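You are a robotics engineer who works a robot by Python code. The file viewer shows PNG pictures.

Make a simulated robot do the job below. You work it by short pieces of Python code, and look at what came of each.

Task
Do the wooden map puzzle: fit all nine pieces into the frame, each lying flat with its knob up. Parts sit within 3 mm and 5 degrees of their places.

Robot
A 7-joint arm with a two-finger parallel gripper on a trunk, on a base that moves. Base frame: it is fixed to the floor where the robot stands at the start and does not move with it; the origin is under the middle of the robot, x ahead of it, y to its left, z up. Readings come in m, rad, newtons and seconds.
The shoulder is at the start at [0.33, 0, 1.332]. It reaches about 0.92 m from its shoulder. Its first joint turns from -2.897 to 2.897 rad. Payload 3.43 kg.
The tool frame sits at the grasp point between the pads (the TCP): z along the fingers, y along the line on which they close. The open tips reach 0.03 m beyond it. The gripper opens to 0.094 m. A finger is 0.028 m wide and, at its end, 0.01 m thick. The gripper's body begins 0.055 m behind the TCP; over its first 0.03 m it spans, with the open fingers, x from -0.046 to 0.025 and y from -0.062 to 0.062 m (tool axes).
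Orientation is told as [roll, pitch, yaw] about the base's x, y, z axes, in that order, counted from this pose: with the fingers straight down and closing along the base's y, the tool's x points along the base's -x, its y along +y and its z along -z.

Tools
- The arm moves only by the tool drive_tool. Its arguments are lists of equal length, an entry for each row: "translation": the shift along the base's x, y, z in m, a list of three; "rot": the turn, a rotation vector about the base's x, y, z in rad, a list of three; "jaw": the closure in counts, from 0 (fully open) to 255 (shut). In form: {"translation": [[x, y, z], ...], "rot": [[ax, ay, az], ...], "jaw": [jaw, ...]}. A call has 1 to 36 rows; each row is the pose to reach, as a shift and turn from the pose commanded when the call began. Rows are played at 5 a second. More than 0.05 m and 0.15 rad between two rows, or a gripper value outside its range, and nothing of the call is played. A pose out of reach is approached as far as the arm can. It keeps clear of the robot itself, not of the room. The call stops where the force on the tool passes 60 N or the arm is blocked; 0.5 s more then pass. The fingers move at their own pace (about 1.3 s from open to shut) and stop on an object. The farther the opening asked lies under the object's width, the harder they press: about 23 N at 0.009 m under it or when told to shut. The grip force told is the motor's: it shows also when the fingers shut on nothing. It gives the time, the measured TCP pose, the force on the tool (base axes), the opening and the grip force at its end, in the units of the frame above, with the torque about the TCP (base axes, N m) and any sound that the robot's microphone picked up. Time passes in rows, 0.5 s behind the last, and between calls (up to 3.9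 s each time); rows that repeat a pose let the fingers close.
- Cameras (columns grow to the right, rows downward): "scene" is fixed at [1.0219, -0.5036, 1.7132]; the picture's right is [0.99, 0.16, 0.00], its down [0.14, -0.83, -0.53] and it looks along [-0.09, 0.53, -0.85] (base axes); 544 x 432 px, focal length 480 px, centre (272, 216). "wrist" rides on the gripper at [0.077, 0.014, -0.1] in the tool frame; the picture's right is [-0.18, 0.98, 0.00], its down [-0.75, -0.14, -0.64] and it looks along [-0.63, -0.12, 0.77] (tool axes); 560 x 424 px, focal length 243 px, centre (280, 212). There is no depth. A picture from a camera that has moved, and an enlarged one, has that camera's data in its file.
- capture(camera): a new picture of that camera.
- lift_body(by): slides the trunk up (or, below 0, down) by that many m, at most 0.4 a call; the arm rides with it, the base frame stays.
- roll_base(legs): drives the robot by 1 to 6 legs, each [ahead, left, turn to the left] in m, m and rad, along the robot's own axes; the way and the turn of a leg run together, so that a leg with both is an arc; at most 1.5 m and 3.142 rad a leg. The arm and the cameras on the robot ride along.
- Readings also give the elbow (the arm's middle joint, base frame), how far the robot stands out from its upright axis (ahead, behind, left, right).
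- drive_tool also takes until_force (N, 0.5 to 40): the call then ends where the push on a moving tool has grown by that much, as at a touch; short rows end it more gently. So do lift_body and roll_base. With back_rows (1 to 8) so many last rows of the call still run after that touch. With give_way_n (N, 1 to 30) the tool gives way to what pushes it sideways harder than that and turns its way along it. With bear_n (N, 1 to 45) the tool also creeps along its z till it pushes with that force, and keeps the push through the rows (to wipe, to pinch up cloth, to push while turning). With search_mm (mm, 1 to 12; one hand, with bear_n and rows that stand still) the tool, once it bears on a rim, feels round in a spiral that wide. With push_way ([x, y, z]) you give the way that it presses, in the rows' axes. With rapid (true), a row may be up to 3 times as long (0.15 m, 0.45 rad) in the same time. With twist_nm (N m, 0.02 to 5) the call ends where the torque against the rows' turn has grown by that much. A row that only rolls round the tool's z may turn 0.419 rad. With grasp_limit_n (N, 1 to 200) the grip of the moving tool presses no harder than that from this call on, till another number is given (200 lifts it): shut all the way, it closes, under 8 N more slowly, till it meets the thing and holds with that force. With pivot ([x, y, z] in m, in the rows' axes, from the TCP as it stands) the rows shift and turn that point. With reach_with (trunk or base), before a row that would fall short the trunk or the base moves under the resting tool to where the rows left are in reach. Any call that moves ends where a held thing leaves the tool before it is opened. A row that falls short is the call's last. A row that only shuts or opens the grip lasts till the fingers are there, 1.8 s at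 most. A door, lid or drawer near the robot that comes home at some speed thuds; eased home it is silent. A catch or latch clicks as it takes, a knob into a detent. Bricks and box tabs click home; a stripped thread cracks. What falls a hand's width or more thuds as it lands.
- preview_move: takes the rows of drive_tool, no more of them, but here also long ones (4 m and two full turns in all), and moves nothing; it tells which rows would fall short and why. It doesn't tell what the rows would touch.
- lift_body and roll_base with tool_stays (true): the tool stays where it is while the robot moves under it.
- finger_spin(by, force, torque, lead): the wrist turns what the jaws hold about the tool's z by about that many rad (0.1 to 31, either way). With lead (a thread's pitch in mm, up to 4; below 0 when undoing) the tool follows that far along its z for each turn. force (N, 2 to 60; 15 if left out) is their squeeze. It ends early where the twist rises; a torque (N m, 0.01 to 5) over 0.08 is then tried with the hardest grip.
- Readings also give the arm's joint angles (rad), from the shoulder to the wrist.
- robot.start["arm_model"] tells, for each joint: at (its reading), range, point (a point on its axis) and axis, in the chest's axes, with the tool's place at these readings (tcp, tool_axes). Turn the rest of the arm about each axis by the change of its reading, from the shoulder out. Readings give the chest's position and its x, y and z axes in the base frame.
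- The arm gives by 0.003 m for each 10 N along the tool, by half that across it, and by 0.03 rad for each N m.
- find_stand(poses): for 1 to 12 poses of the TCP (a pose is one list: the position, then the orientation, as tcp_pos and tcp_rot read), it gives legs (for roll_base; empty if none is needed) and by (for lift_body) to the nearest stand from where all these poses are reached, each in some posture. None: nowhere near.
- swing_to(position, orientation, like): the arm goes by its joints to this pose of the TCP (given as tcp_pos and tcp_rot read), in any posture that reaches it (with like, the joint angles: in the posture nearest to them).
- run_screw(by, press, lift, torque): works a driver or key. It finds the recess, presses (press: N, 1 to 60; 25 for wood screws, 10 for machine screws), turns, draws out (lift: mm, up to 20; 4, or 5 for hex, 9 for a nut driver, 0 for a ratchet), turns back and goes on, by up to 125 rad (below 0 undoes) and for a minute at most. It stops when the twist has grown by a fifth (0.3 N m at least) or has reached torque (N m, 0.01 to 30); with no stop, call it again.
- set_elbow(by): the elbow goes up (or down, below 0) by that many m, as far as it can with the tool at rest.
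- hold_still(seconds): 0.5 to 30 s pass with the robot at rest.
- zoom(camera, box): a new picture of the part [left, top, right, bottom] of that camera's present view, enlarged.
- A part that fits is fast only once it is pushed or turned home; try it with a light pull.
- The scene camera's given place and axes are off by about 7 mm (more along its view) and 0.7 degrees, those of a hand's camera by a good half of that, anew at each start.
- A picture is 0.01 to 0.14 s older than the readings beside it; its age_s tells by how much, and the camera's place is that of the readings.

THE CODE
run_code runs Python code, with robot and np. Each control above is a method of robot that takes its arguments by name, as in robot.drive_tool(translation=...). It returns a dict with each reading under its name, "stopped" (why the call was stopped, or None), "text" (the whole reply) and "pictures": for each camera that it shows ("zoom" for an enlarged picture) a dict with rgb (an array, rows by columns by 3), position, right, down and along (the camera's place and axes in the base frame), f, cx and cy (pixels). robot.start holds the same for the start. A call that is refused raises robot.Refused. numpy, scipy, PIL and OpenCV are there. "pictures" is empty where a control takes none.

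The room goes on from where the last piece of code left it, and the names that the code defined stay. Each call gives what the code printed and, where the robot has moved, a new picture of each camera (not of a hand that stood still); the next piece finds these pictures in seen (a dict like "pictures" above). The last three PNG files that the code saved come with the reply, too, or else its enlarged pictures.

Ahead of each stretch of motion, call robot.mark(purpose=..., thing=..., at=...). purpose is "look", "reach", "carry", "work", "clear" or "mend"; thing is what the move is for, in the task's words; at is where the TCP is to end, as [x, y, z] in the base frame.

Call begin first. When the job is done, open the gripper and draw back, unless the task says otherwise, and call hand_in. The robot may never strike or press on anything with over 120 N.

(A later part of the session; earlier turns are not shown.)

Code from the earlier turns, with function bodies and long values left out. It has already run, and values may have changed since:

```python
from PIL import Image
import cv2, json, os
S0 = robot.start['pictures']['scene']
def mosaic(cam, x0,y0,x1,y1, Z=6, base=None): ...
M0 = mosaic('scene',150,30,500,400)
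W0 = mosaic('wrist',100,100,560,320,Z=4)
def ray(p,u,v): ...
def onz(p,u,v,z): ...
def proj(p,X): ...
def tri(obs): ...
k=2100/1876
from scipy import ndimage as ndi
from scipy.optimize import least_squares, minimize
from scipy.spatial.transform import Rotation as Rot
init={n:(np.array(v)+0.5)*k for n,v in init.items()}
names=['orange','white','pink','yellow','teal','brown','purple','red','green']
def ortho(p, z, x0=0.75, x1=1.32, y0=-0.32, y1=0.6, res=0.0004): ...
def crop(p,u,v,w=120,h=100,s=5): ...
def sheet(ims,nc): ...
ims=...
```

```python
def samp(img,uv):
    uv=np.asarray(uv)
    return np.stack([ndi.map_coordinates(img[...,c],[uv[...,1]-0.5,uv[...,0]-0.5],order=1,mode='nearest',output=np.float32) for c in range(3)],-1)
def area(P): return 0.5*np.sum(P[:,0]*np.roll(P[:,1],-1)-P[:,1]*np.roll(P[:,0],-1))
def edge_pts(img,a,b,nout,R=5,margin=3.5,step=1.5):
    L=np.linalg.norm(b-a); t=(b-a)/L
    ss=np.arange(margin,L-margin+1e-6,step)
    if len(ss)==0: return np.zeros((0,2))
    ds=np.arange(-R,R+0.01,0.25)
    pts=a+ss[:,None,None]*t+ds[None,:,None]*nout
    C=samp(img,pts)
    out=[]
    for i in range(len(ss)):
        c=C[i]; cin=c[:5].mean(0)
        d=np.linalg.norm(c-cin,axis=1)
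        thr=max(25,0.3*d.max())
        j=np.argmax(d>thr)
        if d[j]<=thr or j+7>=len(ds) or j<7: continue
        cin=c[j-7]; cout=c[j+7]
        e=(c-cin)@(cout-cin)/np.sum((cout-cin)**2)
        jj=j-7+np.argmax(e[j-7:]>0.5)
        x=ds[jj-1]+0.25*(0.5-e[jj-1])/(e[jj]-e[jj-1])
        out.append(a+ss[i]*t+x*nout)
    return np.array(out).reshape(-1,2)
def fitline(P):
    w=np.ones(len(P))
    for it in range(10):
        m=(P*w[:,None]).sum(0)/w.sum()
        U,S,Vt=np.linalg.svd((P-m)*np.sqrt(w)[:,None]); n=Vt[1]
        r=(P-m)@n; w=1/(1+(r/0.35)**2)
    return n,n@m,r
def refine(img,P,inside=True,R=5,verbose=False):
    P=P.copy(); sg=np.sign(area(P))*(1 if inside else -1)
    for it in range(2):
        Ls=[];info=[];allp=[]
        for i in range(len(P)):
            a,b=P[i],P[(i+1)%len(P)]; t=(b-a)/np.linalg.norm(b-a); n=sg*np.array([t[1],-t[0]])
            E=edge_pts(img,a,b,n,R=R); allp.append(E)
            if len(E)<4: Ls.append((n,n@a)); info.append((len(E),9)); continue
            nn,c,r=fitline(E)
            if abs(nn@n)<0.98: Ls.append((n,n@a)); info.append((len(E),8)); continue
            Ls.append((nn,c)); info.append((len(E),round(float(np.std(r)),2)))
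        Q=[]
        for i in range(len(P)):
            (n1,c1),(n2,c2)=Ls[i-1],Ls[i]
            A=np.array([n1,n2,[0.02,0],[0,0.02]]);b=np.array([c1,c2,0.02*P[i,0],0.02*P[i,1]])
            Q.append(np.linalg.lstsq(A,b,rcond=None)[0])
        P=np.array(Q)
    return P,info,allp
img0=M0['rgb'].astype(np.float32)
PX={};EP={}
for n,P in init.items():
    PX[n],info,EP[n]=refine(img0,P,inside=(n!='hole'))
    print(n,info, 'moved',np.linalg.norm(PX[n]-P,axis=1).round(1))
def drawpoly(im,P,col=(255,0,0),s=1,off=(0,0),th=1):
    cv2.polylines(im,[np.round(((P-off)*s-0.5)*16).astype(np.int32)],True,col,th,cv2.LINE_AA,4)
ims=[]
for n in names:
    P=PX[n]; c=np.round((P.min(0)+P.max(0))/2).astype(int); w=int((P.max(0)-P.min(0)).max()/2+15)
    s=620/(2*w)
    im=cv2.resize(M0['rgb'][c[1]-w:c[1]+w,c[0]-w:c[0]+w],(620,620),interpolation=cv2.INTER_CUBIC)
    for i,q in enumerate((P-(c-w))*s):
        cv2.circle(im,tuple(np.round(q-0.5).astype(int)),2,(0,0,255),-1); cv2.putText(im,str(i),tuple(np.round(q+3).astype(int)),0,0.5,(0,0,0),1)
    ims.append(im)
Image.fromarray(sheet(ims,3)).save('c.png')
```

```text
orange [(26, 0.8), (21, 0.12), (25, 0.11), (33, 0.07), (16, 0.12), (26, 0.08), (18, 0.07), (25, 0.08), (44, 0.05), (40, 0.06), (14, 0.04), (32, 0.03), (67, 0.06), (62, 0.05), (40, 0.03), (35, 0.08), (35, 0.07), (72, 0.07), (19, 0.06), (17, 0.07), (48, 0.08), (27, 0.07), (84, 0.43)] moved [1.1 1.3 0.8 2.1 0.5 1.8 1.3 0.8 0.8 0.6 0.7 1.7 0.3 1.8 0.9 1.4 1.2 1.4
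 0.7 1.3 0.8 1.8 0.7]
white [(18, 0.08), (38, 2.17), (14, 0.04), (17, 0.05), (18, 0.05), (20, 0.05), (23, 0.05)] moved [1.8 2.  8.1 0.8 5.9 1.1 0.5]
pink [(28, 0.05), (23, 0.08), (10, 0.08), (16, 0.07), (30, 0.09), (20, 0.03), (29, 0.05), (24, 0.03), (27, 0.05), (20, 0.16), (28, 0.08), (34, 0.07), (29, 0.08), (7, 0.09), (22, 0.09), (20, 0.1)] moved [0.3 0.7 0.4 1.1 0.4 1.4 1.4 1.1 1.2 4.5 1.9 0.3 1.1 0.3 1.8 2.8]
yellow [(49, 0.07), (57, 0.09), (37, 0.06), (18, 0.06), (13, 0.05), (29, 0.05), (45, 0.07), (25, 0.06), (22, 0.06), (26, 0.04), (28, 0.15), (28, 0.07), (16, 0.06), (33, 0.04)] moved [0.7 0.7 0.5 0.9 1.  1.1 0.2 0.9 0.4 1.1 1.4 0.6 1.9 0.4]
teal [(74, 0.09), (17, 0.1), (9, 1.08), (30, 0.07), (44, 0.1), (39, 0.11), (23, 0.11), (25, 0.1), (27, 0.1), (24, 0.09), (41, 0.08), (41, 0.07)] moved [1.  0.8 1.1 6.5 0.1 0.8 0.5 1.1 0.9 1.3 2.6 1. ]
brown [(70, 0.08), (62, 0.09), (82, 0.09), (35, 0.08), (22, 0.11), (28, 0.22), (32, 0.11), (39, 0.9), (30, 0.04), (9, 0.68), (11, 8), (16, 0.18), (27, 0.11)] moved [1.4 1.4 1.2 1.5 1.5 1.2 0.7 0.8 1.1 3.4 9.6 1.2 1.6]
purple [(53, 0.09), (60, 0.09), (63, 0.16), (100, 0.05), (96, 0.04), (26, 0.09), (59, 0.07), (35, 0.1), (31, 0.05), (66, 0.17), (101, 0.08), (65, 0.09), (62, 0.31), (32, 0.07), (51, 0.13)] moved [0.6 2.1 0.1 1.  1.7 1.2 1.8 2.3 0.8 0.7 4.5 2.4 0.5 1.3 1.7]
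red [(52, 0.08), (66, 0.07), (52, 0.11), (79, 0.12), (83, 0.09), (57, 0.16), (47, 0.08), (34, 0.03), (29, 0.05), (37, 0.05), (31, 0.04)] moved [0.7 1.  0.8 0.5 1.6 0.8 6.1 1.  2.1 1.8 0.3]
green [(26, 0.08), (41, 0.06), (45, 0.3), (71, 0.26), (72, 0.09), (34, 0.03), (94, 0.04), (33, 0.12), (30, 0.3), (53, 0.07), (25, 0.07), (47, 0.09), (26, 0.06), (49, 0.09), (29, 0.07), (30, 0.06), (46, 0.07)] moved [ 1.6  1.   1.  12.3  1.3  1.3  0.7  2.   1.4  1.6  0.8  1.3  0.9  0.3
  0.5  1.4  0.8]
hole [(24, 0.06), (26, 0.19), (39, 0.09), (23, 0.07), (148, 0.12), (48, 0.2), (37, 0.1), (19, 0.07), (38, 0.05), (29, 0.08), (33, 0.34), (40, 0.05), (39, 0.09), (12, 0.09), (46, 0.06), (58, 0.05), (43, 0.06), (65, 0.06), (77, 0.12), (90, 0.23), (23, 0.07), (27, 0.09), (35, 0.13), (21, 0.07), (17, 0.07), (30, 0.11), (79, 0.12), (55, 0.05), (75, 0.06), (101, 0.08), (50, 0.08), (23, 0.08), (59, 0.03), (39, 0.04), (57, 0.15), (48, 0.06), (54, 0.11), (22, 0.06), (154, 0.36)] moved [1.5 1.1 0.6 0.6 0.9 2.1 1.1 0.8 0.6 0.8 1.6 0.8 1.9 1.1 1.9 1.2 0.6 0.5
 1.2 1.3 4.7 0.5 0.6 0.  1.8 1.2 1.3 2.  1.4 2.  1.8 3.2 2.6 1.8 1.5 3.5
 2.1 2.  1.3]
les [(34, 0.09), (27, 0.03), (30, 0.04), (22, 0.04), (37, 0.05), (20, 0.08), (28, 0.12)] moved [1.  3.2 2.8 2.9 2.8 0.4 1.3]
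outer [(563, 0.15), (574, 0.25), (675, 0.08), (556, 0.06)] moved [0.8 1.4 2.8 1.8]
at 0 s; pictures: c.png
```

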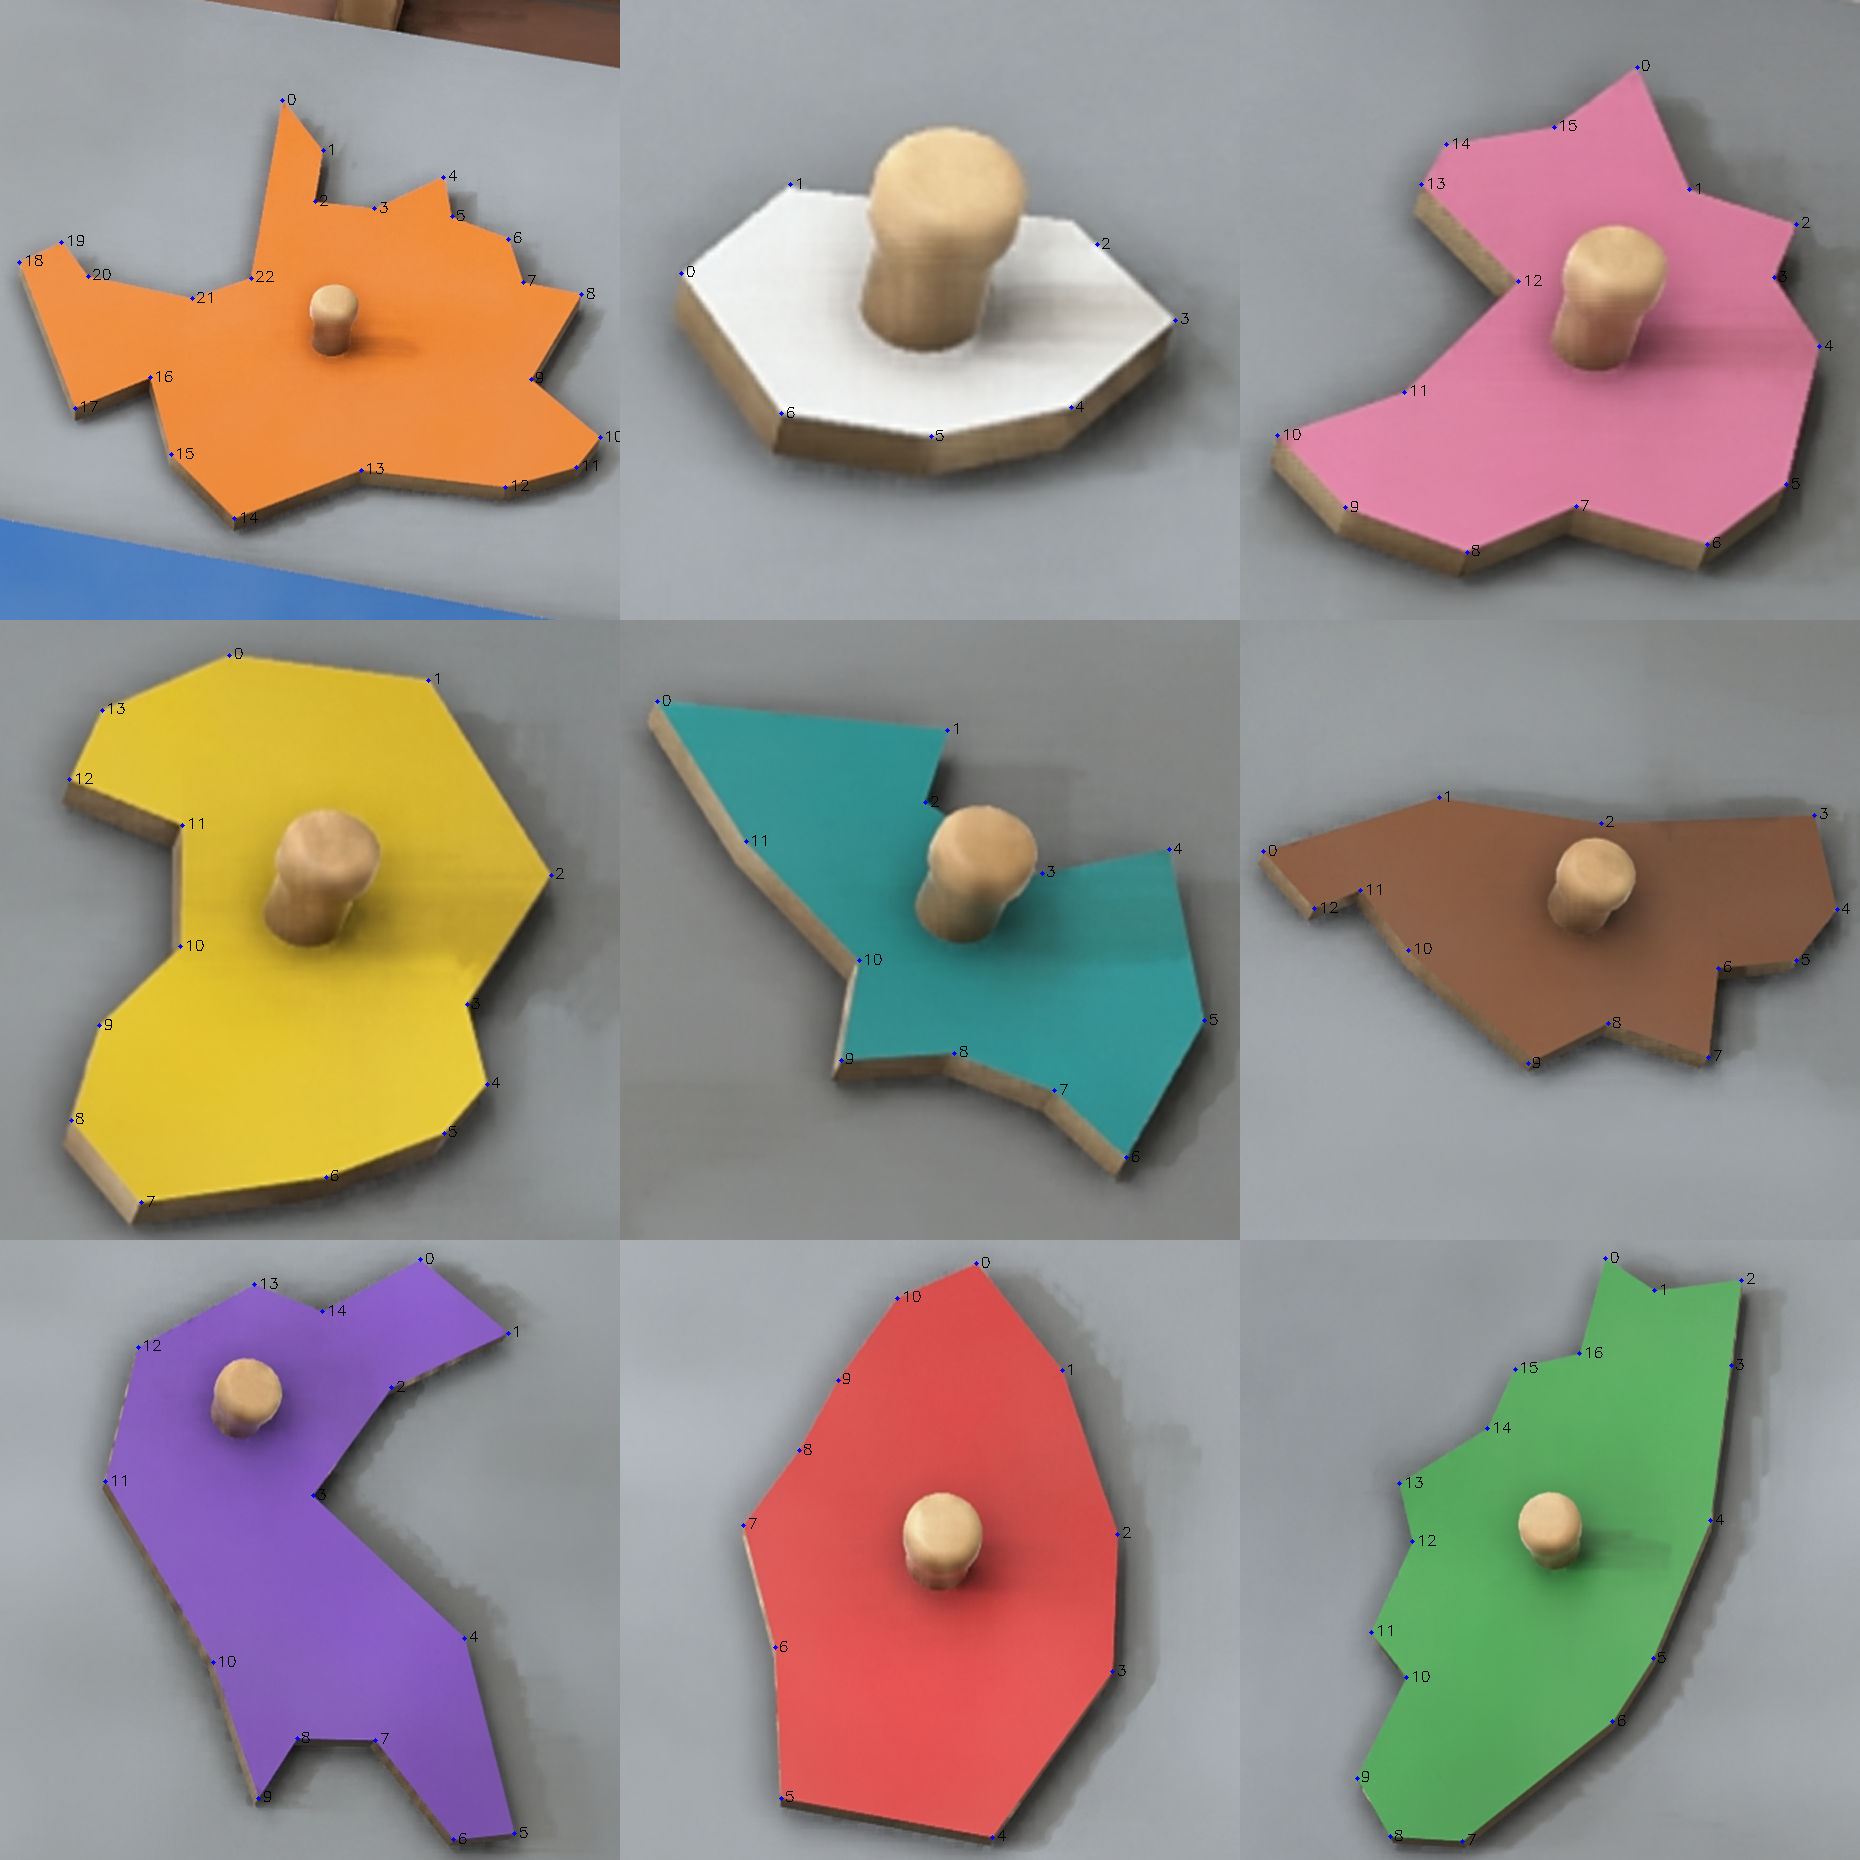

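```python
def cropinfo(n):
    P=PX[n]; c=np.round((P.min(0)+P.max(0))/2).astype(int); w=int((P.max(0)-P.min(0)).max()/2+15); return c-w,620/(2*w)
o,s=cropinfo('white'); PX['white'][1]=o+np.array([790-620+0.5,186.5])/s; PX['white'][2]=o+np.array([1073-620+0.5,221.5])/s
o,s=cropinfo('teal'); PX['teal'][3]=o+np.array([1030-620,876-620])/s
ZP=0.767; ZF=0.772
WP={n:onz(M0,P[:,0],P[:,1],ZP if n in names else ZF)[:,:2] for n,P in PX.items()}
def R2(a): return np.array([[np.cos(a),-np.sin(a)],[np.sin(a),np.cos(a)]])
def kab(A,B):
    a=A-A.mean(0);b=B-B.mean(0);th=np.arctan2(np.sum(a[:,0]*b[:,1]-a[:,1]*b[:,0]),np.sum(a*b))
    t=B.mean(0)-R2(th)@A.mean(0); return th,t,np.linalg.norm(A@R2(th).T+t-B,axis=1)
corr=dict(orange=[(18,0),(19,1),(20,2),(21,3),(22,4),(1,6),(2,7),(3,8),(4,9)],
 purple=[(14,38),(13,37),(12,36),(11,35),(10,34),(9,33)],
 green=[(2,29),(4,30),(5,31),(6,32),(7,33)],
 brown=[(0,26),(1,27),(2,28),(3,29),(12,25),(11,24)],
 red=[(0,14),(1,15),(2,16),(3,17),(4,18),(5,19)])
PL={'hole':WP['hole'],'les':WP['les']}; T={}
for n,c in corr.items():
    c=np.array(c); th,t,r=kab(WP[n][c[:,0]],WP['hole'][c[:,1]]); T[n]=(th,t); PL[n]=WP[n]@R2(th).T+t; print(n,np.degrees(th).round(1),(r*1000).round(1))
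cols=dict(orange=(240,130,40),white=(150,150,150),pink=(230,110,160),yellow=(200,170,0),teal=(30,150,150),brown=(140,80,50),purple=(130,70,200),red=(220,50,50),green=(50,170,70),hole=(0,0,255),les=(0,0,255),outer=(0,0,255))
def plotmap(PL,x1=1.16,y1=0.43,sc=4000,size=(1400,1700)):
    im=np.full(size+(3,),255,np.uint8)
    for n,P in PL.items():
        Q=np.stack([(y1-P[:,1])*sc,(x1-P[:,0])*sc],1); drawpoly(im,Q,cols[n]); c=Q.mean(0)
        for i,q in enumerate(Q):
            d=(c-q)/np.linalg.norm(c-q)*(-22 if n=='hole' else 22)
            cv2.putText(im,str(i),tuple(np.round(q+d+[-8,5]).astype(int)),0,0.5,cols[n],1,cv2.LINE_AA)
    return im
Image.fromarray(plotmap(PL)).save('c.png')
for n in ['pink','yellow','teal','white','les','red','brown','orange','green']: print(n,(np.linalg.norm(np.roll(WP[n],-1,0)-WP[n],axis=1)*1000).round(1))
```

```text
orange -95.8 [3.  1.  1.5 1.  1.5 2.1 2.  0.9 1.2]
purple -20.3 [2.5 2.6 1.6 1.3 2.  3.1]
green -144.5 [2.  0.4 0.3 0.8 1.7]
brown 133.4 [3.2 2.1 1.3 1.5 2.  2.4]
red 14.2 [1.9 1.8 1.3 1.  2.2 3.3]
pink [31.3 18.9 14.6 17.5 35.1 21.  22.3 22.6 21.3 19.3 25.3 35.9 27.2 11.7
 19.8 22.9]
yellow [34.5 46.8 35.4 17.4 14.2 23.7 32.3 19.8 22.2 24.3 27.9 20.7 18.2 27.9]
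teal [48.1 16.3 21.  24.6 34.4 32.1 15.9 16.7 18.8 20.7 28.2 30.8]
white [19.2 31.1 18.  18.8 16.4 16.3 23.3]
les [25.8 22.5 20.9 16.5 28.4 16.4 19.4]
red [30.3 38.  30.1 43.9 43.6 31.8 27.3 20.8 18.3 23.3 19.4]
brown [44.2 36.5 49.  24.3 17.3 18.  22.9 22.4 21.7 35.8 17.4 12.  17.4]
orange [30.  27.2 21.4 30.7 20.8 22.3 22.3 20.8 47.  35.1 16.9 26.5 48.8 49.1
 36.2 37.4 29.9 74.6 18.1 19.4 37.8 23.6 94.6]
green [16.9 24.1 25.6 44.5 40.3 19.5 48.  18.5 17.9 28.7 15.7 26.4 17.  27.5
 18.5 18.  28.9]
at 0 s; pictures: c.png
```

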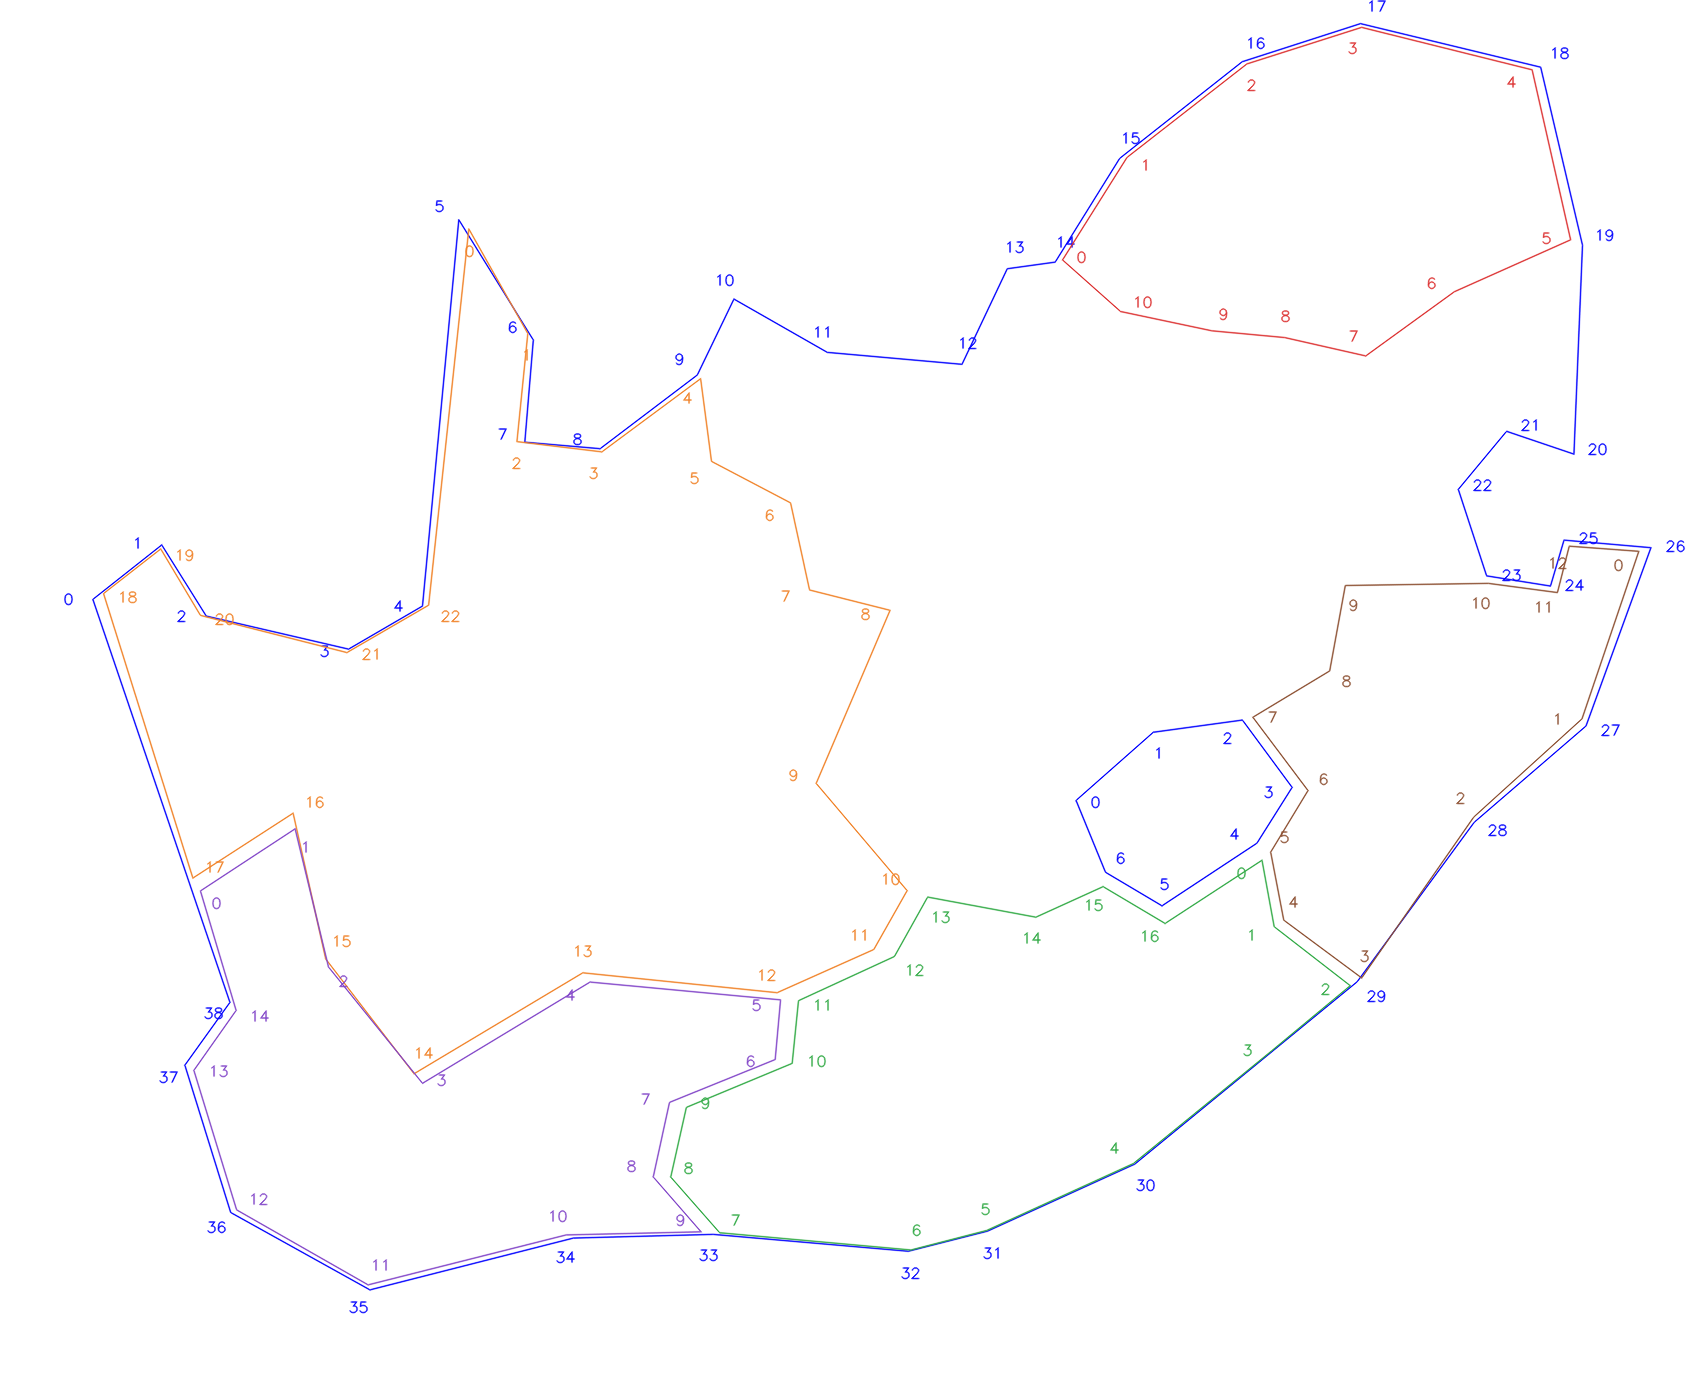

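```python
def place(n,c):
    th,t,r=kab(np.array([WP[n][i] for i,_,_ in c]),np.array([PL[m][j] for _,m,j in c])); T[n]=(th,t); PL[n]=WP[n]@R2(th).T+t; print(n,np.degrees(th).round(1),(r*1000).round(1))
place('yellow',[(0,'orange',10),(1,'orange',9),(2,'orange',8),(7,'brown',9),(8,'brown',8),(9,'les',2),(10,'les',1),(11,'les',0),(12,'les',6),(13,'green',14)])
place('pink',[(5,'orange',8),(6,'orange',7),(7,'orange',6),(8,'orange',5),(9,'hole',9),(10,'hole',10),(11,'hole',11),(12,'hole',12),(13,'hole',13),(14,'hole',14),(15,'red',10),(0,'red',9)])
place('teal',[(0,'hole',19),(1,'hole',20),(2,'hole',21),(3,'hole',22),(4,'hole',23),(5,'brown',9),(11,'red',6),(10,'red',7),(9,'red',8)])
place('white',[(2,'pink',0),(1,'pink',1),(3,'red',8),(4,'teal',8),(5,'teal',7),(6,'teal',6)])
def segd(q,P):
    a=P;b=np.roll(P,-1,0);d=b-a;t=np.clip(np.sum((q-a)*d,1)/np.sum(d*d,1),0,1)
    return np.linalg.norm(a+t[:,None]*d-q,axis=1)
pairs=[]
for n in names:
    P=PL[n]
    for i in range(len(P)):
        for f in (0.25,0.75):
            q=P[i]*(1-f)+P[(i+1)%len(P)]*f; ti=P[(i+1)%len(P)]-P[i]; ti/=np.linalg.norm(ti)
            best=None
            for m,Q in PL.items():
                if m==n: continue
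                d=segd(q,Q); tj=np.roll(Q,-1,0)-Q; tj/=np.linalg.norm(tj,axis=1)[:,None]
                d=d+(abs(tj@ti)<0.99)*1
                j=d.argmin()
                if best is None or d[j]<best[0]: best=(d[j],m,j)
            if best[0]<0.008: pairs.append((n,i,f,best[1],best[2]))
            else: print('unmatched',n,i,f)
def tiltcam(p,rv,dp=(0,0,0)):
    q=dict(p); Rm=Rot.from_rotvec(rv).as_matrix()
    for a in ('right','down','along'): q[a]=Rm@p[a]
    q['position']=p['position']+np.array(dp); return q
def gaps(PLx):
    out=[]
    for n,i,f,m,j in pairs:
        P=PLx[n];Q=PLx[m]; q=P[i]*(1-f)+P[(i+1)%len(P)]*f
        t=Q[(j+1)%len(Q)]-Q[j]; t=t/np.linalg.norm(t); nn=np.array([t[1],-t[0]])*SG[m]
        out.append((q-Q[j])@nn)
    return np.array(out)
SG={m:np.sign(area(Q))*(-1 if m=='hole' else 1) for m,Q in PL.items()}
isf=np.array([m in('hole','les') for _,_,_,m,_ in pairs])
def build(x):
    cam=tiltcam(M0,[x[0],x[1],0]); zf=ZP+x[2]
    W={n:onz(cam,P[:,0],P[:,1],ZP if n in names else zf)[:,:2] for n,P in PX.items()}
    PLx={'hole':W['hole'],'les':W['les']}
    for a,n in enumerate(names):
        th,tx,ty=x[5+3*a:8+3*a]; PLx[n]=(W[n]-W[n].mean(0))@R2(th).T+W['hole'].mean(0)+[tx,ty]
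    return cam,W,PLx
def res(x):
    cam,W,PLx=build(x)
    O=W['outer']; e=np.linalg.norm(np.roll(O,-1,0)-O,axis=1)
    return np.r_[(gaps(PLx)-np.where(isf,x[3],x[4]))*1000, (e[0]-e[2])*1000,(e[1]-e[3])*1000,(np.linalg.norm(O[0]-O[2])-np.linalg.norm(O[1]-O[3]))*1000]
x0=np.r_[0,0,0.005,0.002,0.002,np.concatenate([np.r_[T[n][0],PL[n].mean(0)-PL['hole'].mean(0)] for n in names])]
sol=least_squares(res,x0,loss='soft_l1',f_scale=0.1,x_scale=0.001)
print(sol.x[:5], np.std(sol.fun), np.median(abs(sol.fun)), sol.fun[-3:])
camA,WA,PLA=build(sol.x)
print(np.linalg.norm(np.roll(WA['outer'],-1,0)-WA['outer'],axis=1))
for pr,r_ in zip(pairs,sol.fun):
    if abs(r_)>0.25: print(pr,round(r_,2))
Image.fromarray(plotmap(PLA,x1=1.17,y1=0.44)).save('c.png')
```

```text
yellow 42.5 [3.4 3.1 2.7 2.3 1.6 1.7 1.3 2.4 2.8 2.5]
pink -152.7 [2.3 1.4 1.2 0.6 0.4 1.8 1.7 0.8 0.9 0.6 1.2 1.3]
teal 175.1 [1.5 3.5 2.7 2.3 1.7 0.7 3.2 2.9 2.9]
white -44.5 [1.5 2.2 1.  1.9 1.4 0.8]
[-0.01072056  0.00471742  0.00646733  0.00202583  0.00102376] 0.13045142775394336 0.04575999680830932 [ 0.02759474  0.0091922  -0.11370492]
[0.37559214 0.42087242 0.37556455 0.42086323]
('orange', 0, 0.25, 'hole', np.int64(5)) -0.35
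('orange', 22, 0.75, 'hole', np.int64(4)) -0.37
('teal', 2, 0.75, 'hole', np.int64(21)) 0.4
('teal', 4, 0.75, 'brown', np.int64(9)) -1.1
('brown', 9, 0.25, 'teal', np.int64(4)) -1.03
('purple', 14, 0.25, 'hole', np.int64(38)) -0.54
at 0 s; pictures: c.png
```

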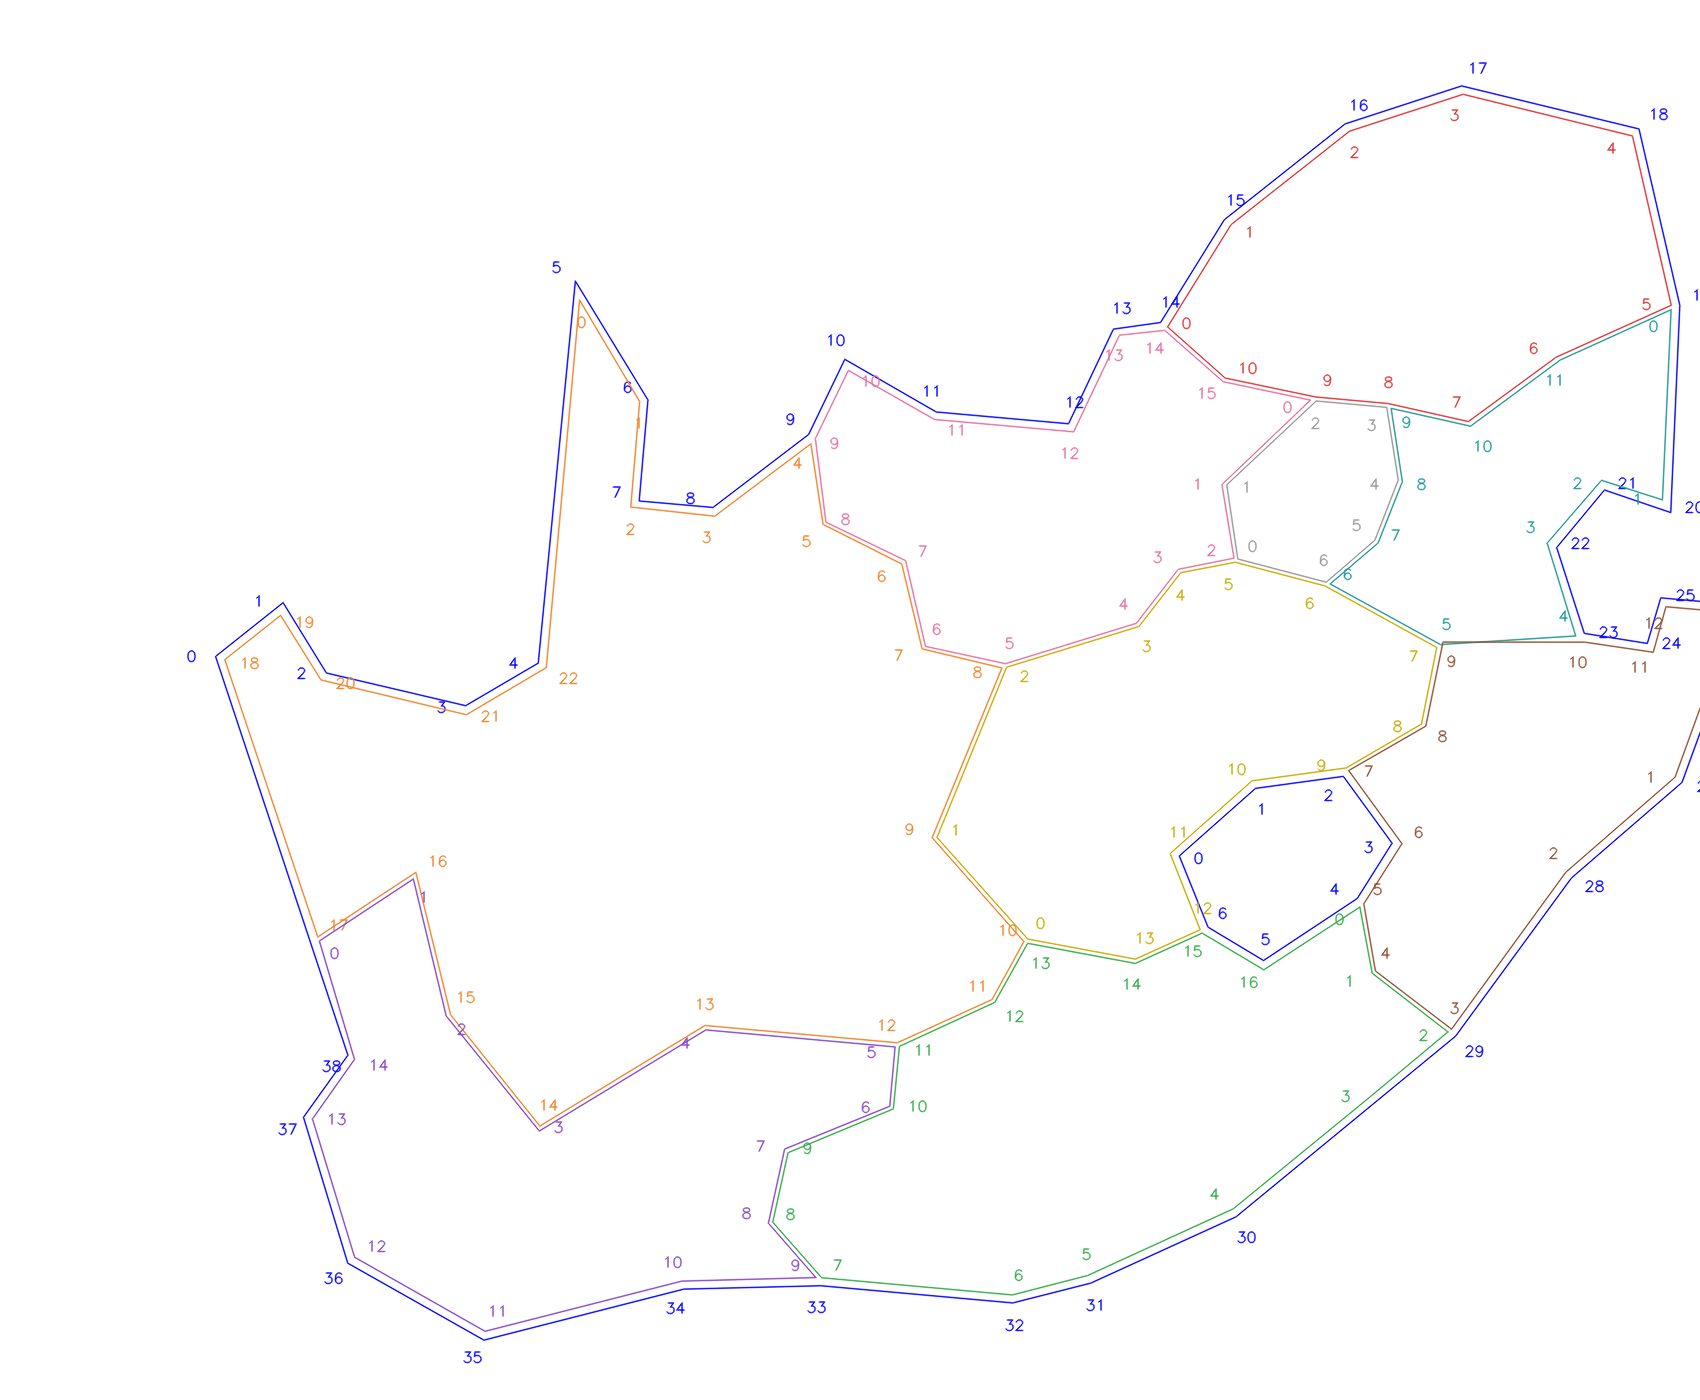

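```python
# brown vertex 9 fix
o,s=cropinfo('brown'); P=PX['brown'].copy(); P[9]=o+np.array([1533-1240+.5,1058-620+.5])/s
hs=cv2.cvtColor(M0['rgb'],cv2.COLOR_RGB2LAB).astype(np.float32); hs[...,0]*=0.3; hs[...,1]*=6
P2,info,_=refine(hs,P,R=4); print(info,(P2-PX['brown']).round(1))
PX['brown'][8:12]=P2[8:12]
sol=least_squares(res,sol.x,loss='soft_l1',f_scale=0.1,x_scale=0.001)
print(sol.x[:5], np.std(sol.fun), np.median(abs(sol.fun)), sol.fun[-3:])
camA,WA,PLA=build(sol.x)
for pr,r_ in zip(pairs,sol.fun):
    if abs(r_)>0.25: print(pr,round(r_,2))
for uv in [(670,37),(1797,217),(1735,1983),(25,1712)]:
    print('table',onz(camA,uv[0]*k,uv[1]*k,0.76).round(3))
SA=tiltcam(S0,[sol.x[0],sol.x[1],0])
for z in (0.1,0.2,0.3):
    print(z,[onz(SA,u,v,z).round(3) for u,v in [(64,302),(45,340),(50,355),(90,252),(15,384),(0,370)]])
Image.fromarray(mosaic('scene',0,0,544,432,Z=3)['rgb']).save('c.png')
Image.fromarray(mosaic('wrist',0,0,560,424,Z=3)['rgb']).save('c2.png')
```

```text
[(70, 0.1), (62, 0.1), (82, 0.12), (34, 0.12), (22, 0.14), (28, 0.17), (32, 0.12), (39, 0.18), (29, 0.12), (60, 0.2), (30, 0.22), (16, 0.18), (26, 0.15)] [[ 0.3  0.1]
 [ 0.   0.2]
 [ 0.1  0.2]
 [-0.2  0.4]
 [-0.3 -0.9]
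 [ 0.  -0.3]
 [ 0.  -0.1]
 [-0.  -0.5]
 [ 0.2 -0.1]
 [ 4.1 -2.2]
 [ 3.6  4.3]
 [ 0.  -0. ]
 [-0.3 -0.4]]
[-0.01079371  0.00474627  0.00630483  0.00202469  0.00106261] 0.09185820866095633 0.04310884765045203 [ 0.01490782  0.00545327 -0.10870418]
('orange', 0, 0.25, 'hole', np.int64(5)) -0.33
('orange', 22, 0.75, 'hole', np.int64(4)) -0.37
('teal', 2, 0.75, 'hole', np.int64(21)) 0.31
('teal', 10, 0.25, 'red', np.int64(6)) 0.26
('purple', 14, 0.25, 'hole', np.int64(38)) -0.56
('red', 6, 0.75, 'teal', np.int64(10)) 0.26
table [0.826 0.707 0.76 ]
table [1.444 0.655 0.76 ]
table [ 1.362 -0.266  0.76 ]
table [ 0.74 -0.27  0.76]
0.1 [array([0.176, 0.003, 0.1  ]), array([ 0.165, -0.138,  0.1  ]), array([ 0.202, -0.183,  0.1  ]), array([0.196, 0.21 , 0.1  ]), array([ 0.127, -0.291,  0.1  ]), array([ 0.058, -0.257,  0.1  ])]
0.2 [array([ 0.228, -0.028,  0.2  ]), array([ 0.218, -0.16 ,  0.2  ]), array([ 0.253, -0.203,  0.2  ]), array([0.247, 0.165, 0.2  ]), array([ 0.183, -0.304,  0.2  ]), array([ 0.118, -0.272,  0.2  ])]
0.3 [array([ 0.281, -0.059,  0.3  ]), array([ 0.271, -0.183,  0.3  ]), array([ 0.304, -0.223,  0.3  ]), array([0.298, 0.121, 0.3  ]), array([ 0.238, -0.317,  0.3  ]), array([ 0.178, -0.287,  0.3  ])]
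last tile 1438.8 -272.0 -216.0 362.66666666666663 288.0
last tile 729.3 -279.9 -211.9 373.33333333333337 282.66666666666663
at 0 s; pictures: c.png, c2.png
```

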